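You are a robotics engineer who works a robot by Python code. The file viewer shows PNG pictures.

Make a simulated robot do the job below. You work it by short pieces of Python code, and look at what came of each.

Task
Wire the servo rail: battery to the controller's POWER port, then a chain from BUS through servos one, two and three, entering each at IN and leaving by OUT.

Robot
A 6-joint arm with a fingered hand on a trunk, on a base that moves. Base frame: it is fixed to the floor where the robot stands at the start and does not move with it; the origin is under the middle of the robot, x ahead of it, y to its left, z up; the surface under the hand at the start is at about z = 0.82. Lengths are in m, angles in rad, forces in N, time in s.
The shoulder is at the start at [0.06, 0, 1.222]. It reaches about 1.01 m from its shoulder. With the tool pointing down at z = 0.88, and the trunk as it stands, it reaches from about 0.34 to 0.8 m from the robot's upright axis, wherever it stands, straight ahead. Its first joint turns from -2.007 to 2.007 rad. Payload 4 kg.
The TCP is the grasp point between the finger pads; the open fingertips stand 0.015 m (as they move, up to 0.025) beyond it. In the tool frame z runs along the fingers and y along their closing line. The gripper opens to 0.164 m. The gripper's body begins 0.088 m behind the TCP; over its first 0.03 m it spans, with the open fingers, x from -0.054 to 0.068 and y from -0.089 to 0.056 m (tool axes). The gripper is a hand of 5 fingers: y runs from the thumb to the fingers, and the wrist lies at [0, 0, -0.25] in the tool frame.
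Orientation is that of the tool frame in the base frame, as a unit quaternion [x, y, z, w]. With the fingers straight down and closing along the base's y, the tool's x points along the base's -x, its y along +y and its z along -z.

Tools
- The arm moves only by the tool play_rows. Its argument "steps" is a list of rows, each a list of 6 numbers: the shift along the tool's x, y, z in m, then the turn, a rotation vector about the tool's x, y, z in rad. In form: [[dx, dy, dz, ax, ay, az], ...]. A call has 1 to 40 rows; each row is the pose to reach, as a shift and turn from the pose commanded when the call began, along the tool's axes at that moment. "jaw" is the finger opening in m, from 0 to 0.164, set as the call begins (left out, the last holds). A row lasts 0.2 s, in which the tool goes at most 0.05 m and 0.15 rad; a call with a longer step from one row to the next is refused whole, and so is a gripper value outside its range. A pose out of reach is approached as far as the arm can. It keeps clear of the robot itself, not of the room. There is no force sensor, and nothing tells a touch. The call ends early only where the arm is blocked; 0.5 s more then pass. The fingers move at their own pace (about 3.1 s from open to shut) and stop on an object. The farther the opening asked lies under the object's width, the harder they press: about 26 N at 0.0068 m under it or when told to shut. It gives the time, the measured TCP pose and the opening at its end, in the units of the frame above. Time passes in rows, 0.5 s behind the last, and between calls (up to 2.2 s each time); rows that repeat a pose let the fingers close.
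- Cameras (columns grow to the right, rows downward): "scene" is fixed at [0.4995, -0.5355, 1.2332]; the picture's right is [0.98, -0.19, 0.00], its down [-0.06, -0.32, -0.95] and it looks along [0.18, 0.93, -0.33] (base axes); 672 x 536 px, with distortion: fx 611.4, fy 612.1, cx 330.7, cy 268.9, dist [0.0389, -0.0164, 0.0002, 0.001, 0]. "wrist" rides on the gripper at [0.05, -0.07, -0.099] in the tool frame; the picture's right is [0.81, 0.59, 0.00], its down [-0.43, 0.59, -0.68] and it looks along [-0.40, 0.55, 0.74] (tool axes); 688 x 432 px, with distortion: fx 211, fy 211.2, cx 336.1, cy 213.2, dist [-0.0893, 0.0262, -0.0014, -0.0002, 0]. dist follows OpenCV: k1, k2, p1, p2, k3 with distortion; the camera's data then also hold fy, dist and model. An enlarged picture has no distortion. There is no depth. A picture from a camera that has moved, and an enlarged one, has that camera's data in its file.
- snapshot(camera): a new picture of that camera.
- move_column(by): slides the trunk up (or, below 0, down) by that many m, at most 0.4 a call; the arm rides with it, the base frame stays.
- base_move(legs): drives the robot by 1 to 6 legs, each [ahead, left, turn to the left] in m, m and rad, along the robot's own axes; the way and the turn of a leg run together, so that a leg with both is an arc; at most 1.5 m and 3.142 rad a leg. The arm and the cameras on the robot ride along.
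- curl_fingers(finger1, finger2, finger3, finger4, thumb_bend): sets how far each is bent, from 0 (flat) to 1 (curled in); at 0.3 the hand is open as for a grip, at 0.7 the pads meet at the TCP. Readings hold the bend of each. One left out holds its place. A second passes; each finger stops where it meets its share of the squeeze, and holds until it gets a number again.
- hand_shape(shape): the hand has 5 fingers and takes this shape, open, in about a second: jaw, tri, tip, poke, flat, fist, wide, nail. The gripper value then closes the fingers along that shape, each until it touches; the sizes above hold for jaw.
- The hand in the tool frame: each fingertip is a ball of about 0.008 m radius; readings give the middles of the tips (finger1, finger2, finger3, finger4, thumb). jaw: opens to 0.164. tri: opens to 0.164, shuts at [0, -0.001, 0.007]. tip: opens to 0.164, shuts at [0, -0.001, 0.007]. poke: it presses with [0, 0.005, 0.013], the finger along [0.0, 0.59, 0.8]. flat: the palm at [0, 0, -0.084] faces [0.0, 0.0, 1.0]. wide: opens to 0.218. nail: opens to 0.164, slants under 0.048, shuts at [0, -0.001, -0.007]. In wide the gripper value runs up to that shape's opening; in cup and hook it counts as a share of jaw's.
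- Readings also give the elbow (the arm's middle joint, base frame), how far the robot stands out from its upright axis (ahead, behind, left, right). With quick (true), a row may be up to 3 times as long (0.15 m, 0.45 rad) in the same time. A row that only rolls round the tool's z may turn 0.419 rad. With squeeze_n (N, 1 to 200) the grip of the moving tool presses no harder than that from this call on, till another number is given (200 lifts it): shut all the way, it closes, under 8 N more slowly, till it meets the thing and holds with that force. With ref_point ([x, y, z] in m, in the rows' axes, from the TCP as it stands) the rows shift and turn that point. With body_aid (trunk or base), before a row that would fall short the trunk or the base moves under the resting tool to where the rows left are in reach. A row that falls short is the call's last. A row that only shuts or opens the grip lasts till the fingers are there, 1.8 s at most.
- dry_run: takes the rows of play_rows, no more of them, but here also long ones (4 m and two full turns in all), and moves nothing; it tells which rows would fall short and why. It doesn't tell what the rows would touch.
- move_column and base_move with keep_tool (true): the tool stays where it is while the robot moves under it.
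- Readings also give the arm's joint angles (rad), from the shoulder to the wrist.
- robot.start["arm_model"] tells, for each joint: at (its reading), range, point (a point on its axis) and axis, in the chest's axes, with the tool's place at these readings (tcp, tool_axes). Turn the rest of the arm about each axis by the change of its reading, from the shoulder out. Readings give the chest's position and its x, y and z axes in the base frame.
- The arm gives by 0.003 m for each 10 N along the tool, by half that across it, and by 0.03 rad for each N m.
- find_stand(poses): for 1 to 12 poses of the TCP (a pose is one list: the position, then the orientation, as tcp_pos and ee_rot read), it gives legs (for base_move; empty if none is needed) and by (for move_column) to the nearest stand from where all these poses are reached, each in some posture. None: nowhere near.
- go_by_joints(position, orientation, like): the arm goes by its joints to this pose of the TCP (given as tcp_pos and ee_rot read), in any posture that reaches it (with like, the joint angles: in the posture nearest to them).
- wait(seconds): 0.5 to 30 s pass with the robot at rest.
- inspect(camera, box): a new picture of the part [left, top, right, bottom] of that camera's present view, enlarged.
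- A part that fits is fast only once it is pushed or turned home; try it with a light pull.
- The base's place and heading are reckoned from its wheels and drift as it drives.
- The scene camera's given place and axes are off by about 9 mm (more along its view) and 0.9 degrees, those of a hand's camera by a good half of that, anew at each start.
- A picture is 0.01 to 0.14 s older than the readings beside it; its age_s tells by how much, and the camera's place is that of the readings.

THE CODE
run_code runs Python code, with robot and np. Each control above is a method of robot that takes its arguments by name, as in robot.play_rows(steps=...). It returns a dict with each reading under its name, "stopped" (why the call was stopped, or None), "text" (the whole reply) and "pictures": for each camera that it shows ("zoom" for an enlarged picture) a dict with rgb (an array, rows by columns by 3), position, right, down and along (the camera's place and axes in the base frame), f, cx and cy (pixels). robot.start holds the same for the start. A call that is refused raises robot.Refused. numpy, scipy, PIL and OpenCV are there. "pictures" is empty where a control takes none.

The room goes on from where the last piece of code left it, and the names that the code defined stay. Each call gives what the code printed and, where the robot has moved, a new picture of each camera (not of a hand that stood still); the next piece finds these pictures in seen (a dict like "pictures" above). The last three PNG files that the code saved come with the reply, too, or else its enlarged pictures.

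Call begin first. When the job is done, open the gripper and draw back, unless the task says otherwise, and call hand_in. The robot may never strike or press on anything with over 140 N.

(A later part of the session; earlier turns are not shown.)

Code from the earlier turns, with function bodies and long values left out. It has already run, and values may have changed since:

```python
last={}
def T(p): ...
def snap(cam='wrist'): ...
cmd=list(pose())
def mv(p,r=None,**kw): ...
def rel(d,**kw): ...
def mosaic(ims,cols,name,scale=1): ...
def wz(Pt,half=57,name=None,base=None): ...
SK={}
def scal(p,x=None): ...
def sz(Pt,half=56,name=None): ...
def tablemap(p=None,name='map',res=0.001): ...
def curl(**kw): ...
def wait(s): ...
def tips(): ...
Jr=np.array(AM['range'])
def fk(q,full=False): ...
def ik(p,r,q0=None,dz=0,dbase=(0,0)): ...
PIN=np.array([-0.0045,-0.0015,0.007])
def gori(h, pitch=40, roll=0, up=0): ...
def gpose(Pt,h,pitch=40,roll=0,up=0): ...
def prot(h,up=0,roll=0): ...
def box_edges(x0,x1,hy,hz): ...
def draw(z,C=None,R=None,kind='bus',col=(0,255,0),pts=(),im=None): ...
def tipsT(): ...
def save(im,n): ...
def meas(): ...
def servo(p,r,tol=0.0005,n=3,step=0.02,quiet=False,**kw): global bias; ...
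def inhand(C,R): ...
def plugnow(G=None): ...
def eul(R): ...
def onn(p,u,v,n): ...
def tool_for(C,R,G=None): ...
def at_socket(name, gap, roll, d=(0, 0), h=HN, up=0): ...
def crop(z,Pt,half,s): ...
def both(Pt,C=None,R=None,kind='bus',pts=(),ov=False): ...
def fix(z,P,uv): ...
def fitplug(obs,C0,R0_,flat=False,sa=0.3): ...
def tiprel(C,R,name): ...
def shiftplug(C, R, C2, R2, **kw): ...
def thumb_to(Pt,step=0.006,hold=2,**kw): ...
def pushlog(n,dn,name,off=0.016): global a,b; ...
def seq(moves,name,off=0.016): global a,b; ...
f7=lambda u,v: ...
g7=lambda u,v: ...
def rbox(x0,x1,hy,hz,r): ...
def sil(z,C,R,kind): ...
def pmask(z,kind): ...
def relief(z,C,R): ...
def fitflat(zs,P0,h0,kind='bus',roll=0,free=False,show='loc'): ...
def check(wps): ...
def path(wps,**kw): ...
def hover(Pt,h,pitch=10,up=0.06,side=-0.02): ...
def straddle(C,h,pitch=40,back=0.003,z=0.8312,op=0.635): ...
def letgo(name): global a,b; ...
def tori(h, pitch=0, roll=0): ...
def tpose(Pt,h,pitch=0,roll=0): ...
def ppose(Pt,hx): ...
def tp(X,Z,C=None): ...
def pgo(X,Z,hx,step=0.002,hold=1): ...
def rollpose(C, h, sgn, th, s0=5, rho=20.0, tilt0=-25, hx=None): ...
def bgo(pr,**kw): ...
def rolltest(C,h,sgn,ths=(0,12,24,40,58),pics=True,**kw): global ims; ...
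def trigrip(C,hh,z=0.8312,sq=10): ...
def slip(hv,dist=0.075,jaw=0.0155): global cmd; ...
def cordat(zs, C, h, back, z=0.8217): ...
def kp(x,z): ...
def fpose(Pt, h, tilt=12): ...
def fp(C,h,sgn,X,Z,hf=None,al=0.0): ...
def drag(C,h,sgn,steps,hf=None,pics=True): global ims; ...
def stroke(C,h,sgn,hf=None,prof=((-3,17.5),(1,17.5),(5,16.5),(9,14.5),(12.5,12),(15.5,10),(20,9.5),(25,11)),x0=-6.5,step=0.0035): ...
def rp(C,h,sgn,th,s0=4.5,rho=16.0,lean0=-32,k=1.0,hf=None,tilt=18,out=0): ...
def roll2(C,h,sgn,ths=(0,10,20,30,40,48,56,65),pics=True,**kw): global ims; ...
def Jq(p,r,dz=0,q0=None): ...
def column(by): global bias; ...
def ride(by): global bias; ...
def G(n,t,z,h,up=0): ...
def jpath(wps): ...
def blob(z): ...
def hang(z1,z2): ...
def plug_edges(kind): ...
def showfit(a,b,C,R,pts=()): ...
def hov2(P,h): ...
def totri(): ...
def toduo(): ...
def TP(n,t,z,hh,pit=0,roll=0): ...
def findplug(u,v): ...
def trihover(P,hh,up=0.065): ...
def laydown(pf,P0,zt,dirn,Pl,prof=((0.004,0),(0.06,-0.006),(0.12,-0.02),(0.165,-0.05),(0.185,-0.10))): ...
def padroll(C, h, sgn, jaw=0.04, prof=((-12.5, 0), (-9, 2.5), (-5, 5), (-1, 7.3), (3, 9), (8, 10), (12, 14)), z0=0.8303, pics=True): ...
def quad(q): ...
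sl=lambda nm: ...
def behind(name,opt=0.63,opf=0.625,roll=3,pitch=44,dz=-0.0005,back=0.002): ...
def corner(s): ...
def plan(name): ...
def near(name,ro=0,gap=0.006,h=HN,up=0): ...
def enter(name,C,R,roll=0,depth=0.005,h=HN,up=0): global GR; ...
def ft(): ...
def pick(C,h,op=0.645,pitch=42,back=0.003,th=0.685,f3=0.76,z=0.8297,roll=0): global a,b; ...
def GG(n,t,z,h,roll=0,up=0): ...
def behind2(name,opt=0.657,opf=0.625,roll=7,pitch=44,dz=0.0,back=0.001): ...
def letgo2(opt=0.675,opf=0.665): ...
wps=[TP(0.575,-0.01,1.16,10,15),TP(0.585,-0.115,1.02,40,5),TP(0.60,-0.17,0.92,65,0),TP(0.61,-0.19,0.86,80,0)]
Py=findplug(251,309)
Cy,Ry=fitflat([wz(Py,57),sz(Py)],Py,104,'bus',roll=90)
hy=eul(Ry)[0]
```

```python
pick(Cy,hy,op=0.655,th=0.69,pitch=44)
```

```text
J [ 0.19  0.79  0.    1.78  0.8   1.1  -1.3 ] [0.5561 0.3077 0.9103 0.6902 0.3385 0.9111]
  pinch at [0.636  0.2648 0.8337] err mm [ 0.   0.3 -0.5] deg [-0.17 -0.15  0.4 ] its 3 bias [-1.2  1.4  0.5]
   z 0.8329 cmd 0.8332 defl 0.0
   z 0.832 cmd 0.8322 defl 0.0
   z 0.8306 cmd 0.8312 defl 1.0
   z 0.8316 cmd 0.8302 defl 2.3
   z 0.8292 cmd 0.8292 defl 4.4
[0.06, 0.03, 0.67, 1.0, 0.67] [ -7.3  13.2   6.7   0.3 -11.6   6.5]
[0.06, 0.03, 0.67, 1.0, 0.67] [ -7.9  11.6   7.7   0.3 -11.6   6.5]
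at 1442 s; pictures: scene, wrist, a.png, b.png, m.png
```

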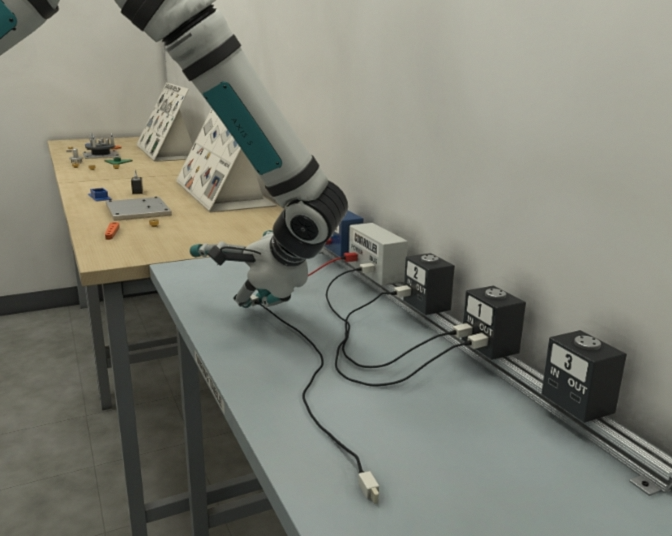

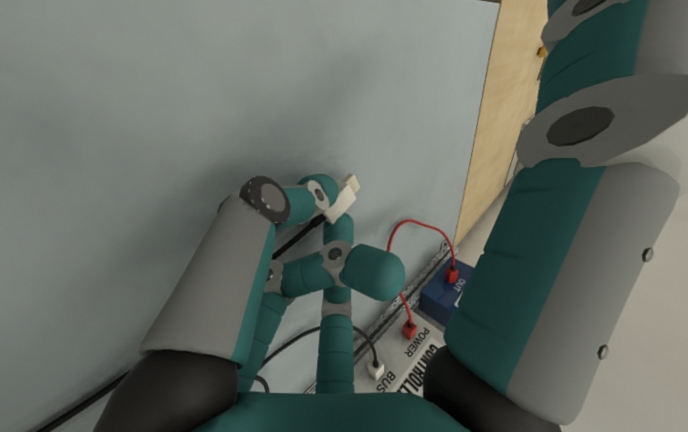

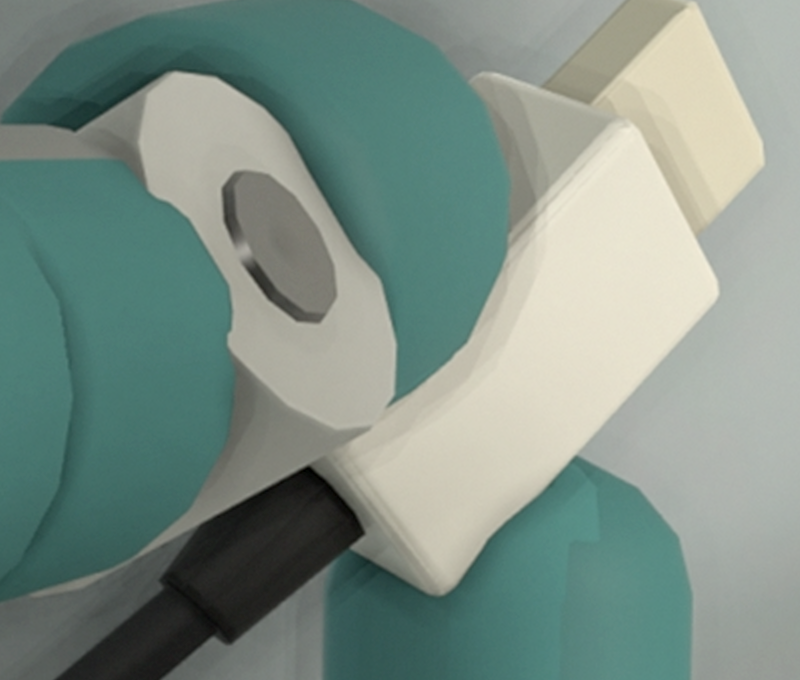

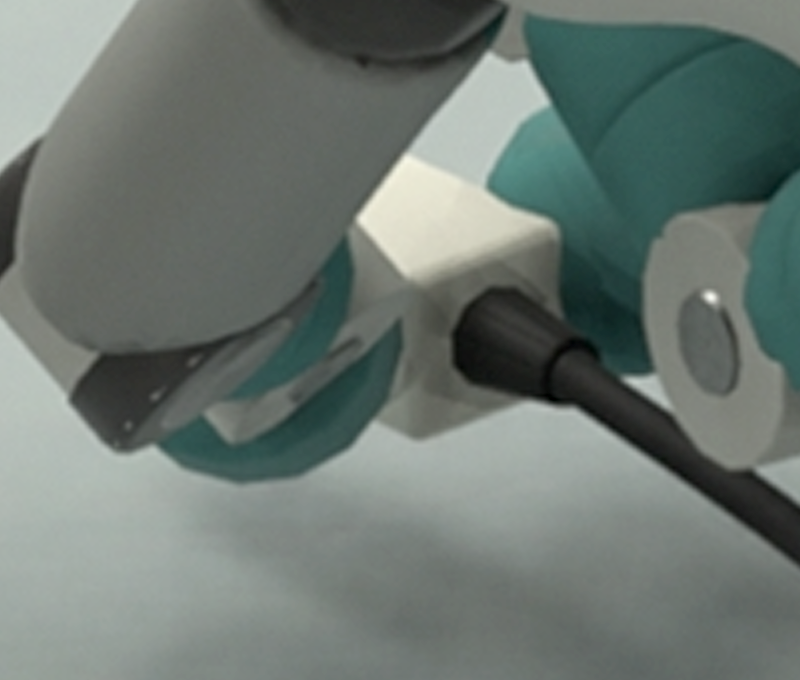

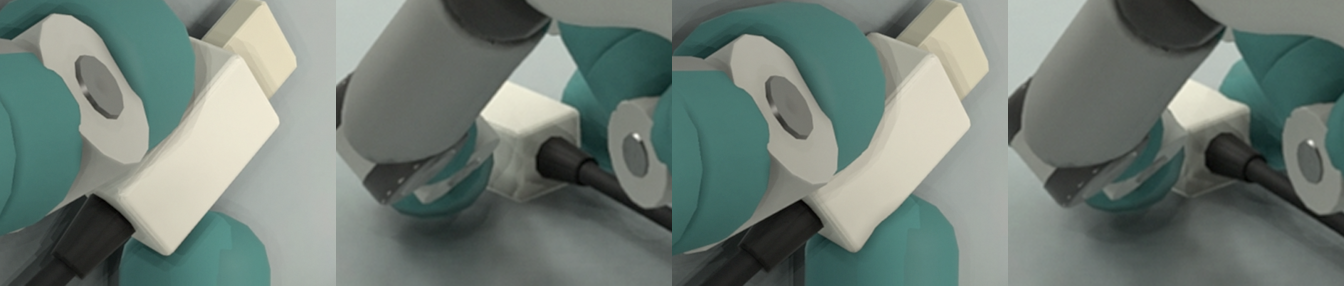

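```python
wps=[GG(0.645,0.22,0.92,98),GG(0.66,0.07,1.02,45,0,-12)]
jpath(wps); check(wps); path(wps,step=0.02,astep=0.09,hold=0)
ride(1.2-last['chest position'][2])
wps=[GG(0.67,-0.06,1.22,20,10,-3),GG(0.68,-0.13,1.31,15,10,-3),GG(0.69,-0.10,1.37,15,15,0),GG(0.75,0.29,1.36,35,15,3)]
jpath(wps); check(wps); path(wps[:2],step=0.014,astep=0.07,hold=0,quiet=True); s0=snap('scene')['rgb']
path(wps[2:3],step=0.008,astep=0.07,hold=3,quiet=True); s1=snap('scene')['rgb']
path(wps[3:],step=0.012,astep=0.07,hold=8); wait(10)
Ph=np.array([0.69,0.26,0.87])
z1=sz(Ph,45); z2=wz(Ph,40); 
mosaic([z1['rgb'],z2['rgb'],s0,s1],2,'m',0.8); print(ft()); Ph=hang(z1,z2)
```

```text
[0.6452 0.2186 0.9283] [ 0.28  0.61  1.8   0.75  1.21 -1.18] 0.0 minJ5 1.16
[0.6602 0.0702 1.0284] [ 0.48  0.23  1.99  0.72  0.88 -0.47] 0.0 minJ5 0.88
  at [0.6601 0.0701 1.0289] err mm [-0.1 -0.1  0.5] deg [0.1  0.21 0.39] w 0.0994
chest [0.0496, 0.2104, 1.1997] [0.6595 0.0699 1.1098]
[ 0.6695 -0.0617  1.2283] [ 0.74  0.22  1.76  0.81  1.08 -0.12] 0.0 minJ5 0.95
[ 0.6794 -0.1317  1.3183] [0.82 0.29 1.43 0.73 1.25 0.08] 0.0 minJ5 1.14
[ 0.6892 -0.1025  1.378 ] [0.79 0.27 1.34 0.79 1.36 0.2 ] 0.0 minJ5 1.31
[0.7497 0.2871 1.368 ] [0.1  0.08 1.63 0.8  1.03 0.36] 0.0 minJ5 1.03
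  at [0.7507 0.287  1.3672] err mm [ 0.9 -0.2 -0.8] deg [-0.02 -0.22 -0.16] w 0.0994
[ -7.9  11.6   7.7   0.3 -11.6   6.5]
hanging plug [0.7179 0.2683 0.8817] view heading 68.5 blobs [438.2616 193.6476] [462.0561 186.9099]
at 1476 s; pictures: scene, wrist, m.png
```

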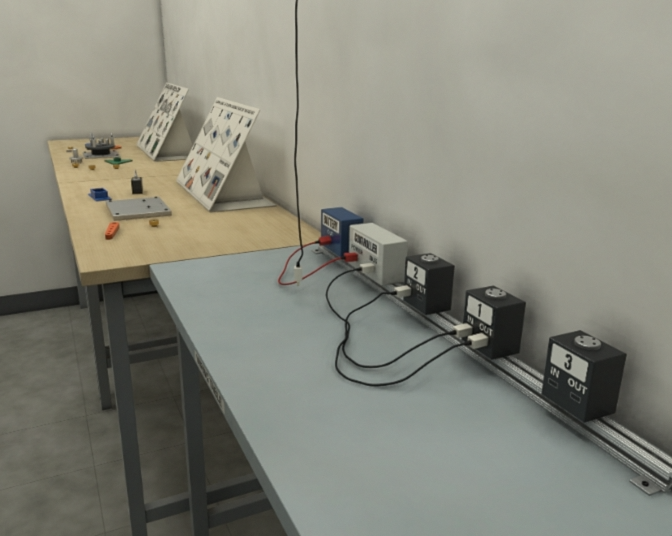

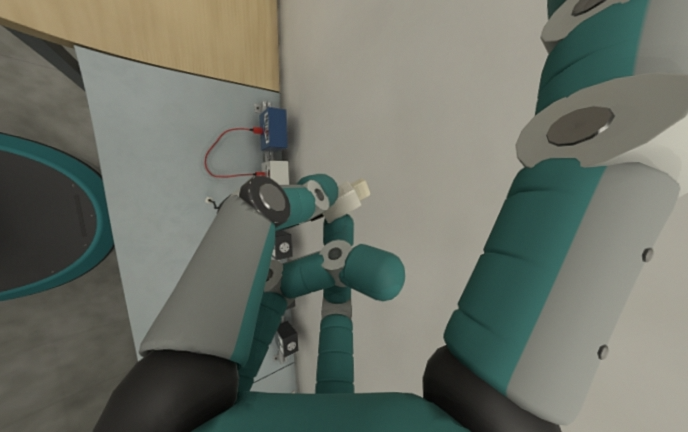

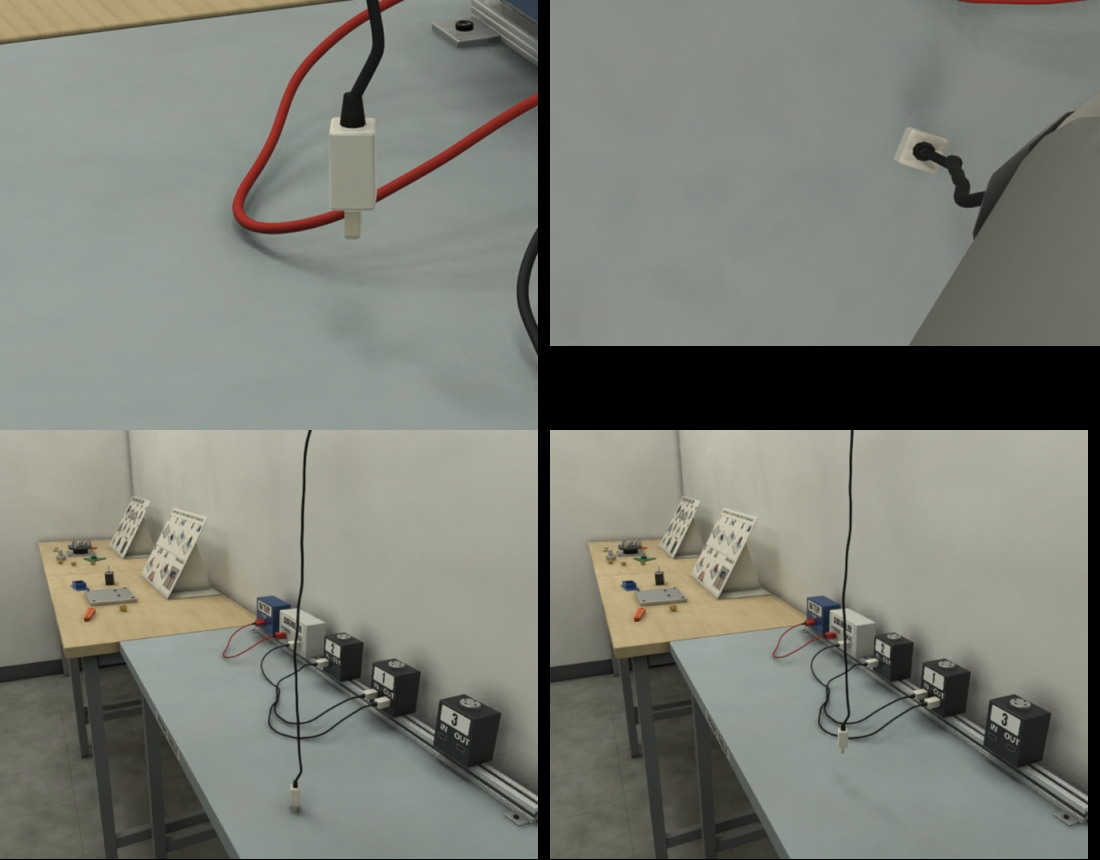

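```python
for hh in (-20,-35):
  for ro in (0,15):
    print(hh,ro)
    jpath([GG(0.70,0.30,1.35,hh,ro,0),GG(0.68,0.30,1.32,hh,ro,0),GG(0.68,0.115,1.22,hh,ro,0),GG(0.69,-0.08,1.15,0,15,-5)])
```

```text
-20 0
[0.6986 0.3005 1.3583] [-0.42 -0.09  1.79 -0.64  0.94  2.28] 0.0 minJ5 0.68
[0.6786 0.3005 1.3283] [-0.44 -0.13  1.91 -0.69  0.89  2.36] 0.0 minJ5 0.89
[0.6786 0.1155 1.2283] [ 0.04 -0.17  2.2  -0.54  0.42  1.98] 0.0 minJ5 0.42
[ 0.6893 -0.0822  1.1581] [0.71 0.26 1.87 0.89 0.79 0.08] 0.0 minJ5 0.34
-20 15
[0.6979 0.2984 1.358 ] [-0.33 -0.18  1.9  -0.46  0.72  2.28] 0.0 minJ5 0.61
[0.6779 0.2984 1.328 ] [-0.35 -0.22  2.01 -0.51  0.66  2.36] 0.0 minJ5 0.66
[0.6779 0.1134 1.228 ] [ 0.18 -0.19  2.24  0.22  0.3   1.35] 0.0 minJ5 0.3
[ 0.6893 -0.0822  1.1581] [0.71 0.26 1.87 0.89 0.79 0.08] 0.0 minJ5 0.36
-35 0
[0.6988 0.3008 1.3583] [-0.48  0.02  1.68 -0.74  1.15  2.56] 0.0 minJ5 0.68
[0.6788 0.3008 1.3283] [-0.5  -0.03  1.8  -0.77  1.11  2.64] 0.0 minJ5 1.11
[0.6788 0.1158 1.2283] [-0.06 -0.11  2.14 -0.83  0.63  2.5 ] 0.0 minJ5 0.63
[ 0.6893 -0.0822  1.1581] [0.71 0.26 1.87 0.89 0.79 0.08] 0.0 minJ5 0.34
-35 15
[0.6976 0.299  1.358 ] [-0.43 -0.1   1.82 -0.69  0.91  2.69] 0.0 minJ5 0.59
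[0.6776 0.299  1.328 ] [-0.45 -0.14  1.94 -0.74  0.87  2.78] 0.0 minJ5 0.87
[0.6776 0.114  1.228 ] [ 0.04 -0.18  2.23 -0.63  0.38  2.43] 0.0 minJ5 0.38
[ 0.6893 -0.0822  1.1581] [0.71 0.26 1.87 0.89 0.79 0.08] 0.0 minJ5 0.28
at 1476 s; pictures: none, as the robot has not moved
```

```python
w=GG(0.675,0.30,1.35,-30,8,0); check([w])
mv(*w,step=0.006,astep=0.05,hold=5); wait(10)
Ph=np.array([0.645,0.31,0.87])
z1=sz(Ph,45); z2=wz(Ph,40); 
mosaic([z1['rgb'],z2['rgb']],2,'m',0.9); print(ft(),last['joint angles']); Ph=hang(z1,z2)
```

```text
at [0.6737 0.3003 1.3573] err mm [ 0.6  0.6 -0.9] deg [-0.11  0.14 -0.02] w 0.0994
[ -7.9  11.6   7.7   0.3 -11.6   6.5] [-0.452, -0.143, 0.0, 1.854, -0.682, 0.972, 2.552]
hanging plug [0.6515 0.3167 0.8646] view heading 73.1 blobs [359.3493 277.7552] [334.6534 190.9151]
at 1492 s; pictures: scene, wrist, m.png
```

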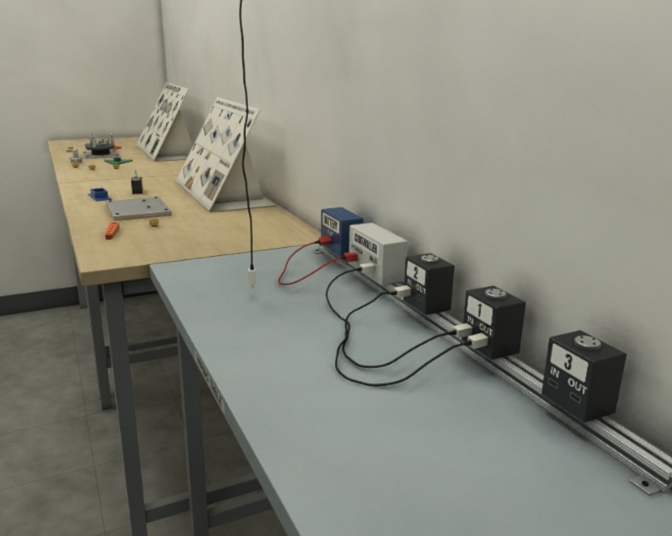

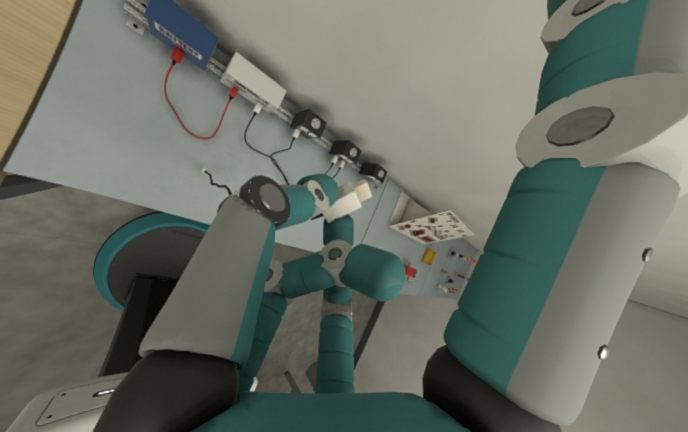

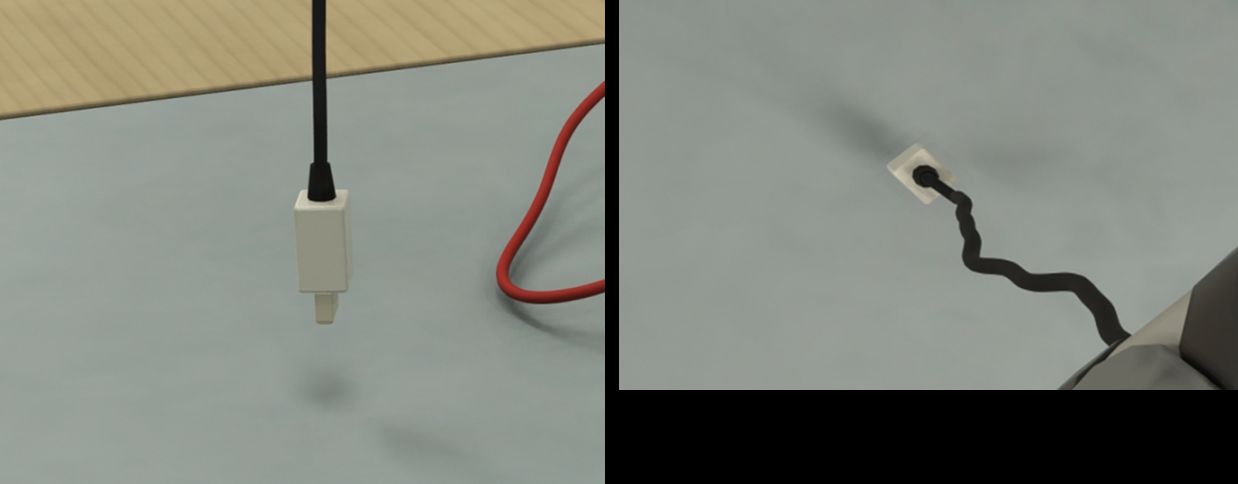

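```python
ims=[]
for i in range(8):
    wait(0.7); ims.append(crop(sz(Ph),Ph+[0,0,0.015],(60,90),5)['rgb'] if False else sz(Ph+[0,0,0.01],30)['rgb'])
mosaic(ims,4,'m',0.5)
```

```text
at 1498 s; pictures: scene, wrist, m.png
```

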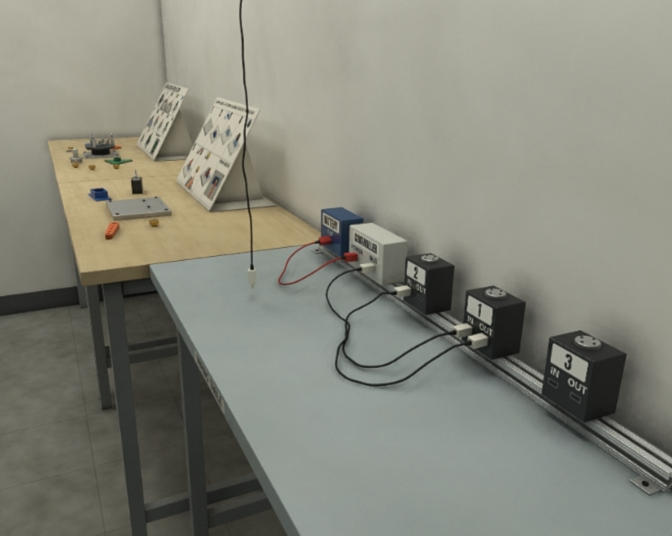

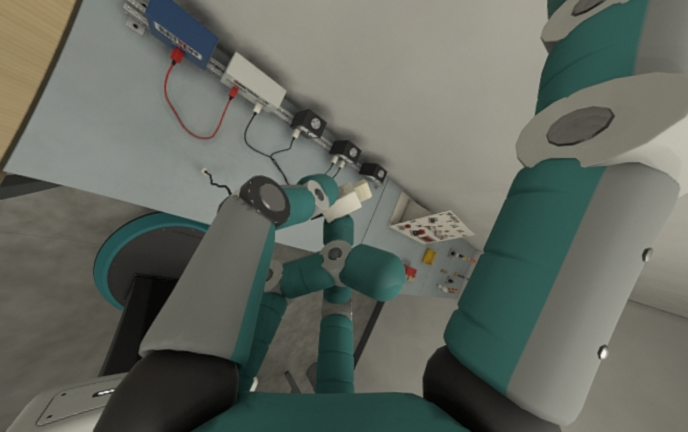

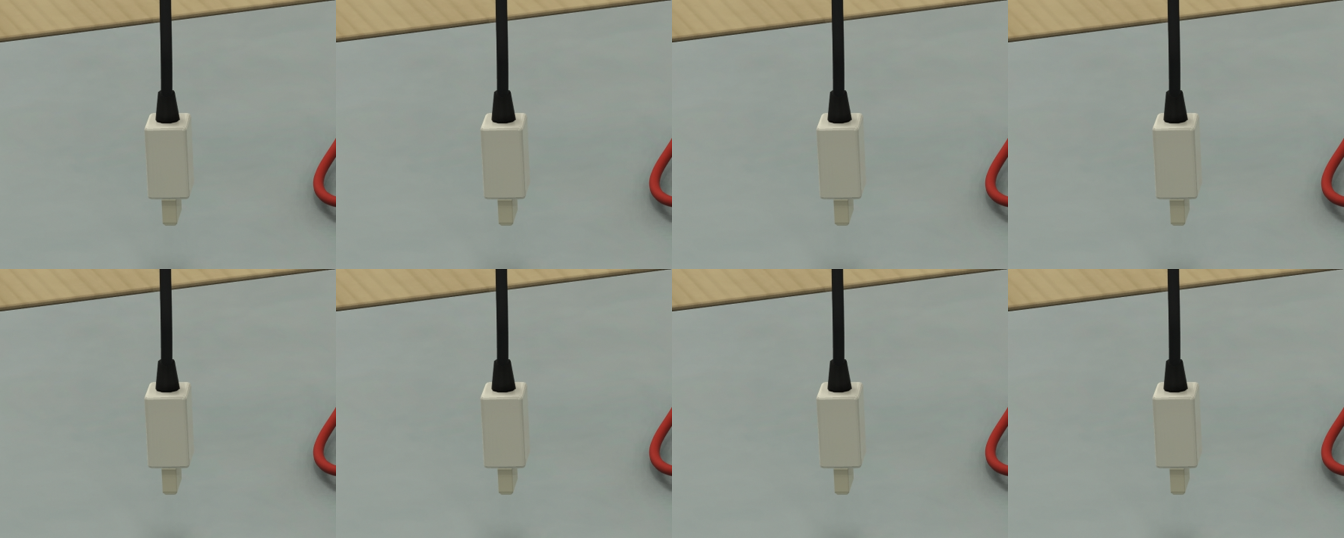

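```python
for hh,ro in ((50,15),(60,0),(60,15),(70,0),(70,-10)):
    print(hh,ro); jpath([GG(0.72,0.33,1.345,hh,ro,3),GG(0.65,0.2,1.22,hh,ro,0)])
```

```text
50 15
[0.7205 0.3272 1.353 ] [0.07 0.12 1.62 0.86 1.18 0.16] 0.0 minJ5 0.64
[0.6507 0.1975 1.228 ] [ 0.36  0.08  1.95  0.88  1.2  -0.24] 0.0 minJ5 1.18
60 0
[0.7191 0.3283 1.3532] [ 0.04  0.08  1.65  0.81  1.12 -0.09] 0.0 minJ5 0.6
[0.6493 0.1987 1.2283] [ 0.34  0.03  1.99  0.86  1.12 -0.52] 0.0 minJ5 1.12
60 15
[0.721  0.3273 1.353 ] [0.09 0.21 1.51 0.86 1.34 0.05] 0.0 minJ5 0.65
[0.6512 0.1976 1.228 ] [ 0.36  0.17  1.85  0.83  1.33 -0.33] 0.0 minJ5 1.33
70 0
[0.7194 0.3282 1.3532] [ 0.07  0.17  1.54  0.83  1.27 -0.22] 0.0 minJ5 0.6
[0.6495 0.1986 1.2283] [ 0.34  0.12  1.9   0.82  1.26 -0.63] 0.0 minJ5 1.26
70 -10
[0.718  0.3287 1.3531] [ 0.05  0.08  1.66  0.83  1.12 -0.35] 0.0 minJ5 0.53
[0.6482 0.1991 1.2282] [ 0.34  0.03  2.    0.88  1.12 -0.78] 0.0 minJ5 1.11
at 1498 s; pictures: none, as the robot has not moved
```

```python
w=GG(0.69,0.36,1.35,70,0,3); print(np.round(check([w]),2))
mv(*w,step=0.006,astep=0.05,hold=5); wait(10)
Ph=np.array([0.675,0.32,0.87])
z1=sz(Ph,45); z2=wz(Ph,40); 
mosaic([z1['rgb'],z2['rgb']],2,'m',0.9); print(ft(),last['joint angles']); Ph=hang(z1,z2)
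```

```text
[ 0.01  0.08  0.    1.64  0.82  1.23 -0.19]
  at [0.6914 0.3595 1.3583] err mm [2.  1.3 0.1] deg [-0.08 -0.07 -0.38] w 0.0994
[ -7.9  11.6   7.7   0.3 -11.6   6.5] [0.01, 0.072, 0.0, 1.642, 0.822, 1.222, -0.183]
hanging plug [0.6797 0.3291 0.8635] view heading 71.8 blobs [345.3682 278.695 ] [387.2272 199.9695]
at 1517 s; pictures: scene, wrist, m.png
```

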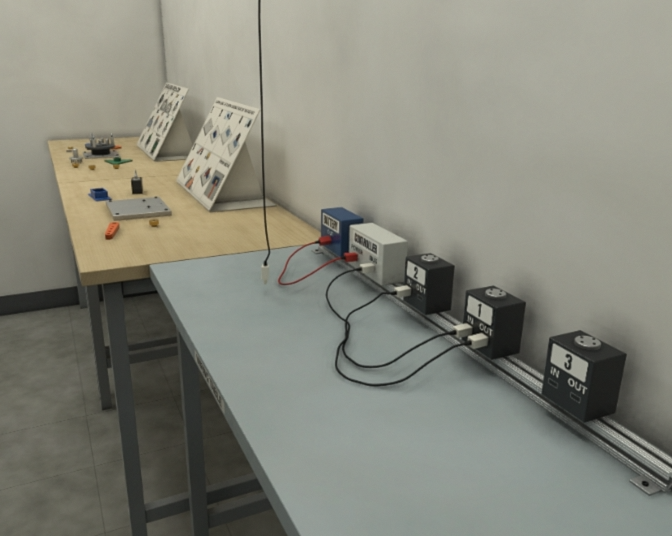

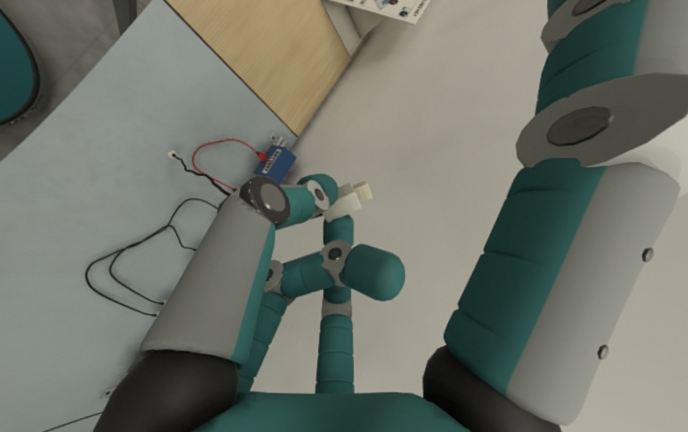

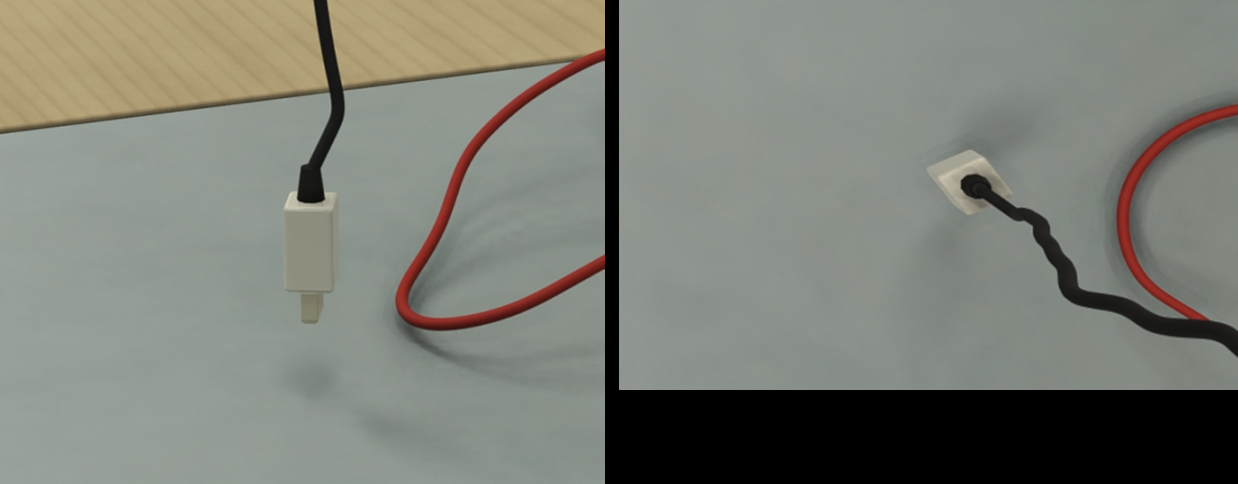

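```python
w=GG(0.745,0.28,1.345,25,10,3); check([w])
mv(*w,step=0.006,astep=0.05,hold=5); wait(5)
Ph=np.array([0.71,0.265,0.865])
z1=sz(Ph,45); z2=wz(Ph,40); save(z1['rgb'],'z')
try: Ph=hang(z1,z2)
except Exception as e: print(e)
laydown(lambda n,t,z:GG(n,t,z,25,10,3),(0.745,0.28),1.32,172,np.array([0.68,0.265,0.84]),prof=((0.004,0),(0.05,-0.008),(0.10,-0.022),(0.14,-0.05),(0.155,-0.085)))
```

```text
at [0.746  0.278  1.3531] err mm [ 2.1  0.1 -0. ] deg [-0.22 -0.15 -0.69] w 0.0994
hanging plug [0.7178 0.2748 0.8738] view heading 68.7 blobs [376.5697 214.6855] [352.0173 178.2782]
Traceback (most recent call last):
  File "code209", line 7, in <module>
    laydown(lambda n,t,z:GG(n,t,z,25,10,3),(0.745,0.28),1.32,172,np.array([0.68,0.265,0.84]),prof=((0.004,0),(0.05,-0.008),(0.10,-0.022),(0.14,-0.05),(0.155,-0.085)))
    ~~~~~~~^^^^^^^^^^^^^^^^^^^^^^^^^^^^^^^^^^^^^^^^^^^^^^^^^^^^^^^^^^^^^^^^^^^^^^^^^^^^^^^^^^^^^^^^^^^^^^^^^^^^^^^^^^^^^^^^^^^^^^^^^^^^^^^^^^^^^^^^^^^^^^^^^^^^^^^^^^^
  File "code128", line 3, in laydown
    wps=[pf(P0[0]+d[0]*s,P0[1]+d[1]*s,zt+dz) for s,dz in prof]; check(wps)
                                                                ~~~~~^^^^^
  File "code56", line 7, in check
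    if e>0.002 or bad.any(): raise RuntimeError('limit %s %.4f'%(np.round(q,2),e))
                             ^^^^^^^^^^^^^^^^^^^^^^^^^^^^^^^^^^^^^^^^^^^^^^^^^^^^^
RuntimeError: limit [-0.   -0.39  0.    2.29  0.76  0.65  0.41] 0.0000
at 1526 s; pictures: scene, wrist, z.png
```

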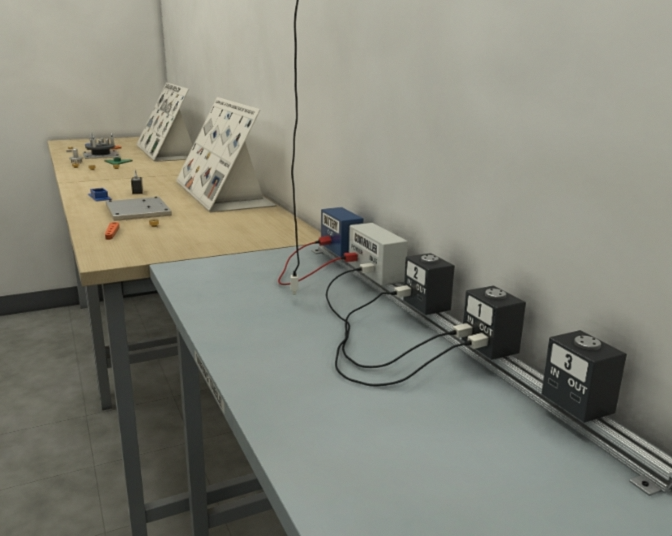

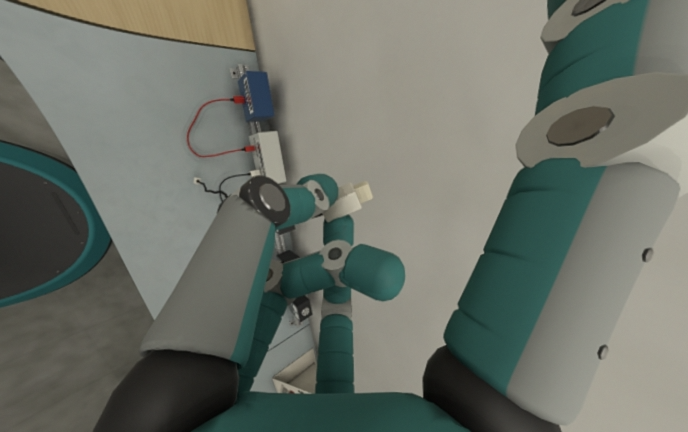

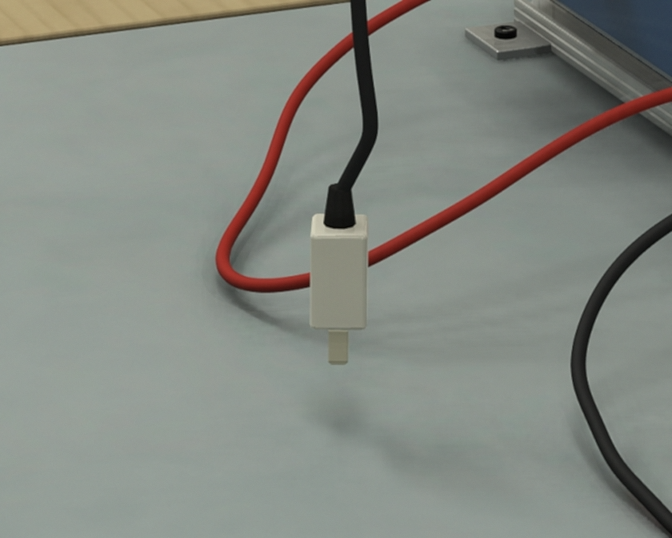

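```python
pf=lambda n,t,z:GG(n,t,z,25+(0.745-n)/0.155*25,10+(0.745-n)/0.155*5,3)
laydown(pf,(0.745,0.28),1.309,175,np.array([0.685,0.27,0.84]),prof=((0.004,0),(0.05,-0.008),(0.10,-0.022),(0.135,-0.048),(0.15,-0.08)))
print(last['joint angles'],ft())
```

```text
[0.194, -0.154, 0.0, 2.203, 0.979, 1.059, -0.183] [ -7.9  11.6   7.7   0.3 -11.6   6.5]
at 1535 s; pictures: scene, wrist, m.png
```

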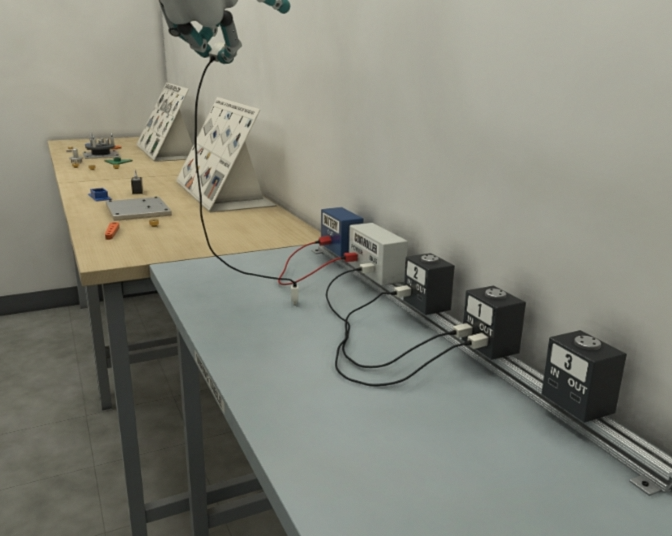

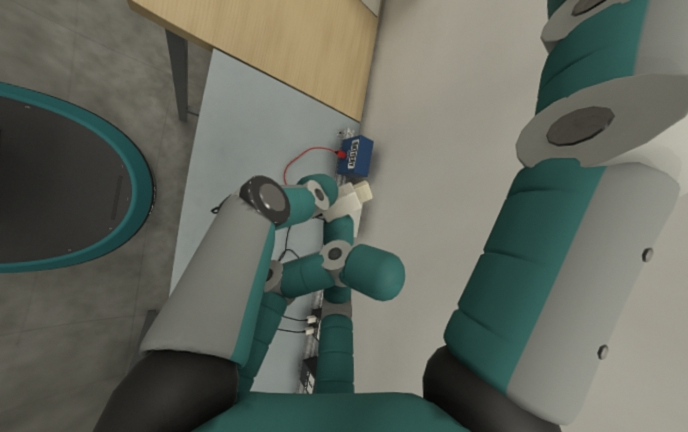

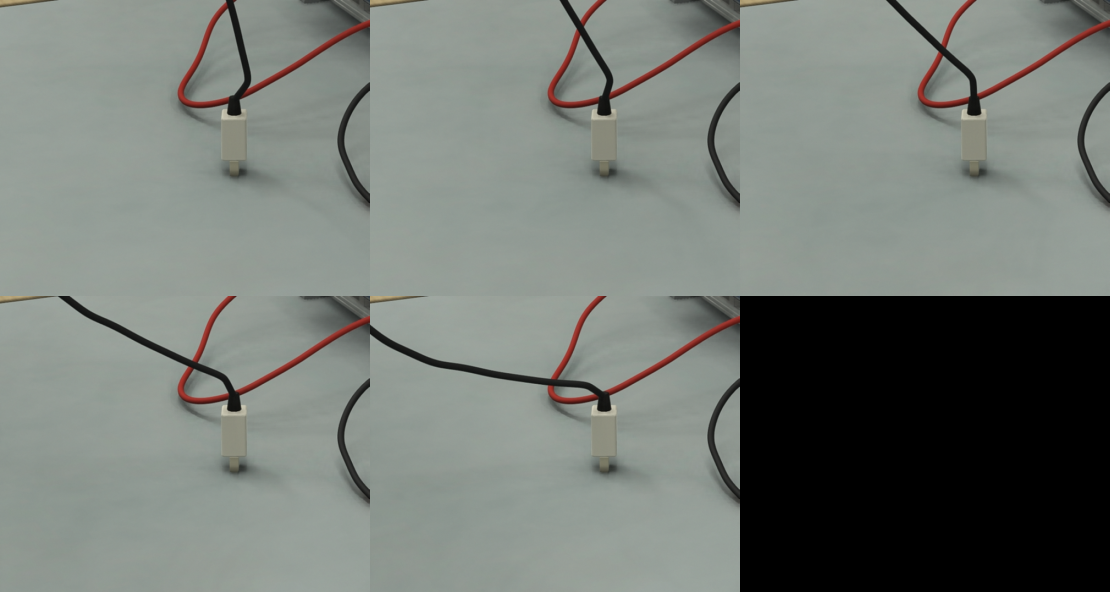

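```python
for n,t,z,hh,ro in ((0.56,0.31,1.26,60,10),(0.56,0.31,1.26,70,5),(0.53,0.32,1.25,70,10),(0.53,0.32,1.25,75,0),(0.50,0.33,1.22,75,10),(0.53,0.32,1.15,70,10)):
    jpath([GG(n,t,z,hh,ro,3)])
print(Jr)
```

```text
[0.5603 0.3076 1.2681] [ 0.17 -0.23  2.19  0.91  1.18 -0.25] 0.0 minJ5 1.12
[0.5601 0.308  1.2682] [ 0.17 -0.19  2.14  0.88  1.25 -0.42] 0.0 minJ5 1.16
[0.5308 0.3177 1.2581] [ 0.16 -0.22  2.2   0.88  1.29 -0.38] 0.0 minJ5 1.18
[0.5295 0.3182 1.2582] [ 0.15 -0.27  2.24  0.88  1.22 -0.54] 0.0 minJ5 1.12
[0.5009 0.3278 1.2281] [ 0.15 -0.23  2.29  0.88  1.29 -0.48] 0.0 minJ5 1.15
[0.5308 0.3177 1.1581] [ 0.16 -0.08  2.34  0.97  1.12 -0.62] 0.0 minJ5 1.09
[[-1.9548  1.9548]
 [-0.3142  2.7053]
 [ 0.      0.    ]
 [ 0.0349  2.5656]
 [-2.8623  2.8623]
 [-1.4137  1.4137]
 [-3.002   3.002 ]]
at 1535 s; pictures: none, as the robot has not moved
```

```python
wps=[GG(0.56,0.31,1.24,65,10,3),GG(0.53,0.32,1.24,70,10,3),GG(0.53,0.32,1.255,70,10,3),GG(0.525,0.32,1.265,70,10,3)]
check(wps); ims=[]
for w_ in wps:
    mv(*w_,step=0.006,astep=0.05,hold=2,quiet=True); ims.append(sz(np.array([0.695,0.275,0.85]),55)['rgb'])
mosaic(ims,2,'m',0.7); print(last['joint angles'],ft())
```

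```text
[0.162, -0.258, 0.0, 2.194, 0.871, 1.307, -0.339] [ -7.9  11.6   7.7   0.3 -11.6   6.5]
at 1542 s; pictures: scene, wrist, m.png
```

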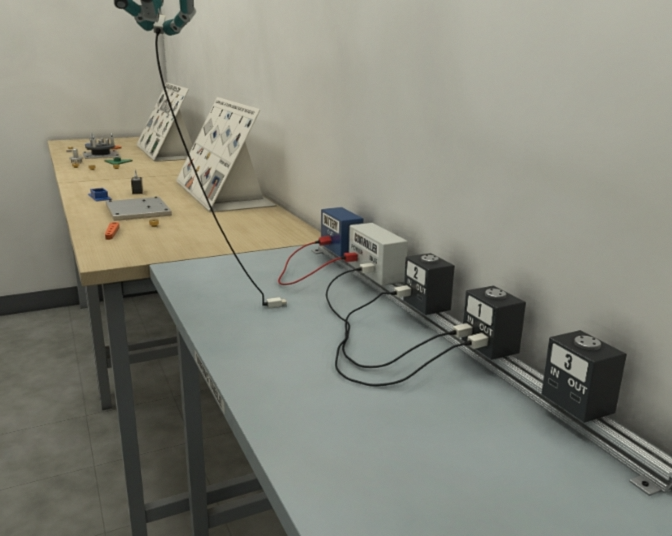

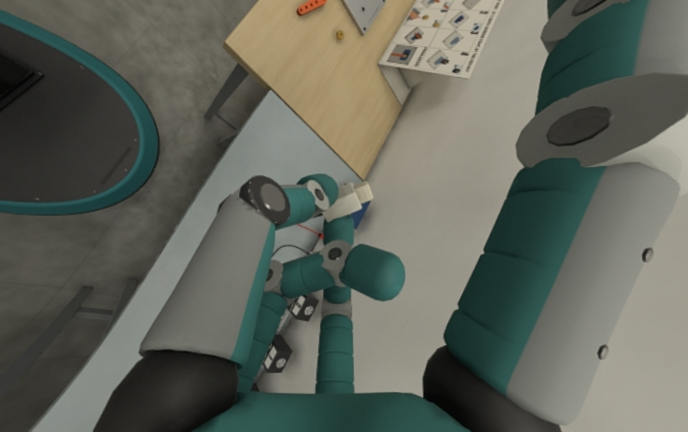

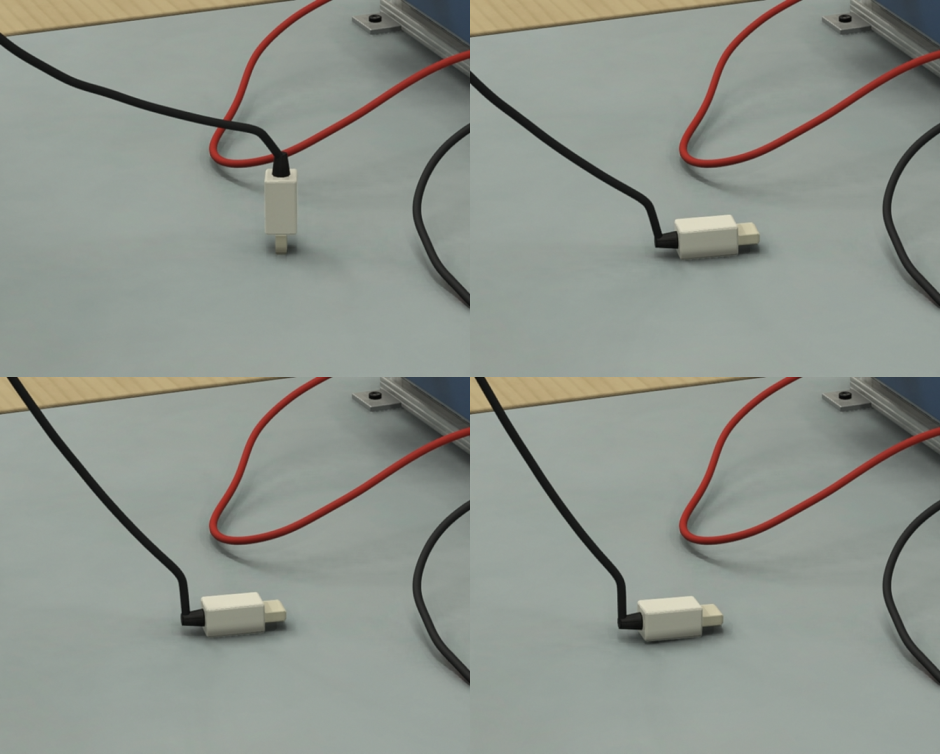

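```python
Px=findplug(274,302); print(Px)
wps=[GG(0.55,0.22,1.19,55,10,0),GG(0.61,-0.05,1.13,15,15,-8)]
jpath(wps); check(wps); path(wps,step=0.014,astep=0.07,hold=0,quiet=True); ims=[sz(Px,55)['rgb']]
ride(-0.12)
wps=[GG(0.65,-0.15,1.01,0,15,-8)]
jpath(wps); check(wps); path(wps,step=0.012,astep=0.07,hold=0,quiet=True); ims+=[sz(Px,55)['rgb']]
ride(-0.10); ims+=[sz(Px,55)['rgb']]
jpath([GG(0.67,-0.24,0.905,-15,15,0),GG(0.68,-0.30,0.905,-20,15,0),GG(0.775,-0.175,0.895,0,15,0)])
mosaic(ims,3,'m',0.65)
```

```text
[0.6799 0.2844 0.826 ]
[0.5504 0.218  1.1982] [ 0.39 -0.16  2.28  0.87  1.17 -0.45] 0.0 minJ5 1.17
[ 0.6103 -0.0522  1.1382] [ 0.79  0.2   1.99  0.82  0.97 -0.16] 0.0 minJ5 0.97
chest [0.0501, 0.2094, 1.0783] [ 0.6094 -0.0498  1.018 ]
[ 0.6497 -0.1522  1.0182] [0.85 0.35 1.78 0.82 0.89 0.04] 0.0 minJ5 0.89
chest [0.0498, 0.209, 0.979] [ 0.6483 -0.1533  0.918 ]
[ 0.668  -0.2417  0.913 ] [ 0.92  0.45  1.72  1.04  0.72 -0.02] 0.0 minJ5 0.72
[ 0.6779 -0.3016  0.913 ] [0.95 0.55 1.55 0.99 0.71 0.09] 0.0 minJ5 0.71
[ 0.7735 -0.1772  0.903 ] [0.75 0.62 1.47 0.97 0.83 0.  ] 0.0 minJ5 0.74
at 1556 s; pictures: scene, wrist, m.png
```

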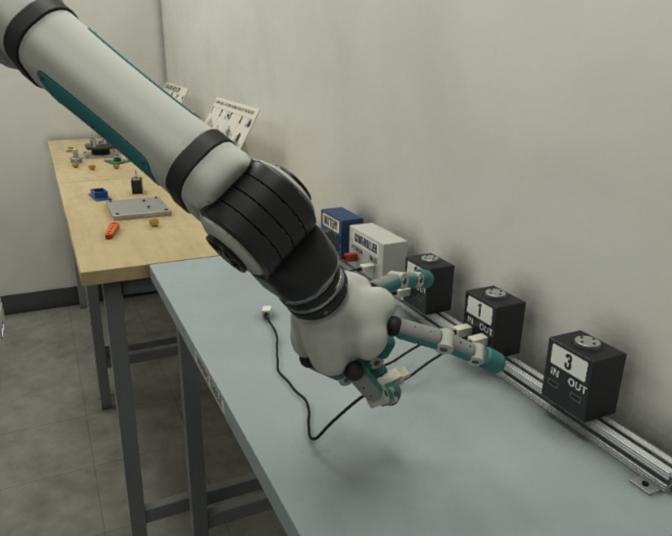

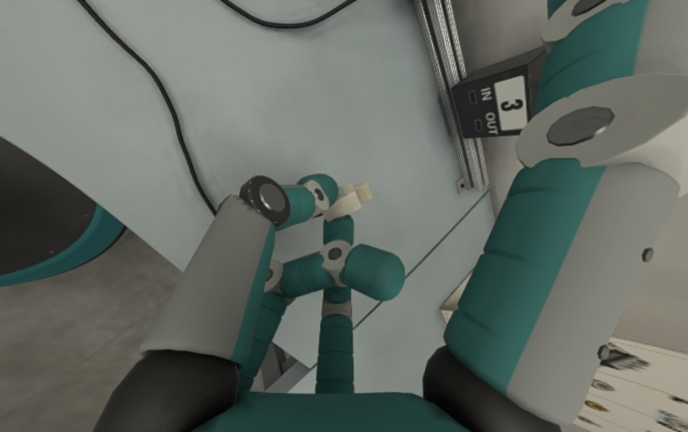

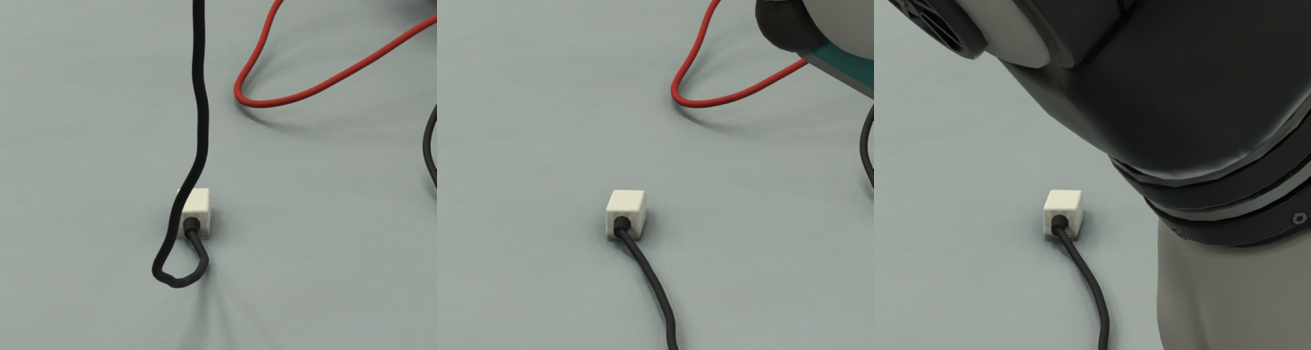

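```python
wps=[GG(0.68,-0.24,0.905,-15,15,0),GG(0.70,-0.275,0.905,-18,15,0)]
check(wps); path(wps,step=0.01,astep=0.06,hold=1,quiet=True)
w=GG(0.775,-0.175,0.895,0,15,0); check([w]); mv(*w,step=0.012,astep=0.06,hold=2)
Pp=T(cmd[0]+cmd[1].apply(PIN)); a,b=both(Pp+[0.008,0.002,0]); print(ft())
print(SK)
```

```text
at [ 0.7739 -0.1785  0.9007] err mm [ 0.4 -1.3 -2.3] deg [-0.42  0.24 -0.07] w 0.0994
[ -6.9  12.    7.7   0.3 -11.6   6.5]
{'BUS': array([0.8644, 0.2686, 0.8696]), 'PWR': array([0.8631, 0.3334, 0.8698]), 'BAT': array([0.8612, 0.4517, 0.87  ]), '1O': array([ 0.8693, -0.0455,  0.8689]), '1I': array([ 0.8679, -0.0113,  0.8691]), '3O': array([ 0.8687, -0.2062,  0.871 ]), '3I': array([ 0.8686, -0.1721,  0.8705]), '2I': array([0.8654, 0.1484, 0.8697]), '2O': array([0.8659, 0.1141, 0.8697])}
at 1562 s; pictures: scene, wrist, a.png, b.png
```

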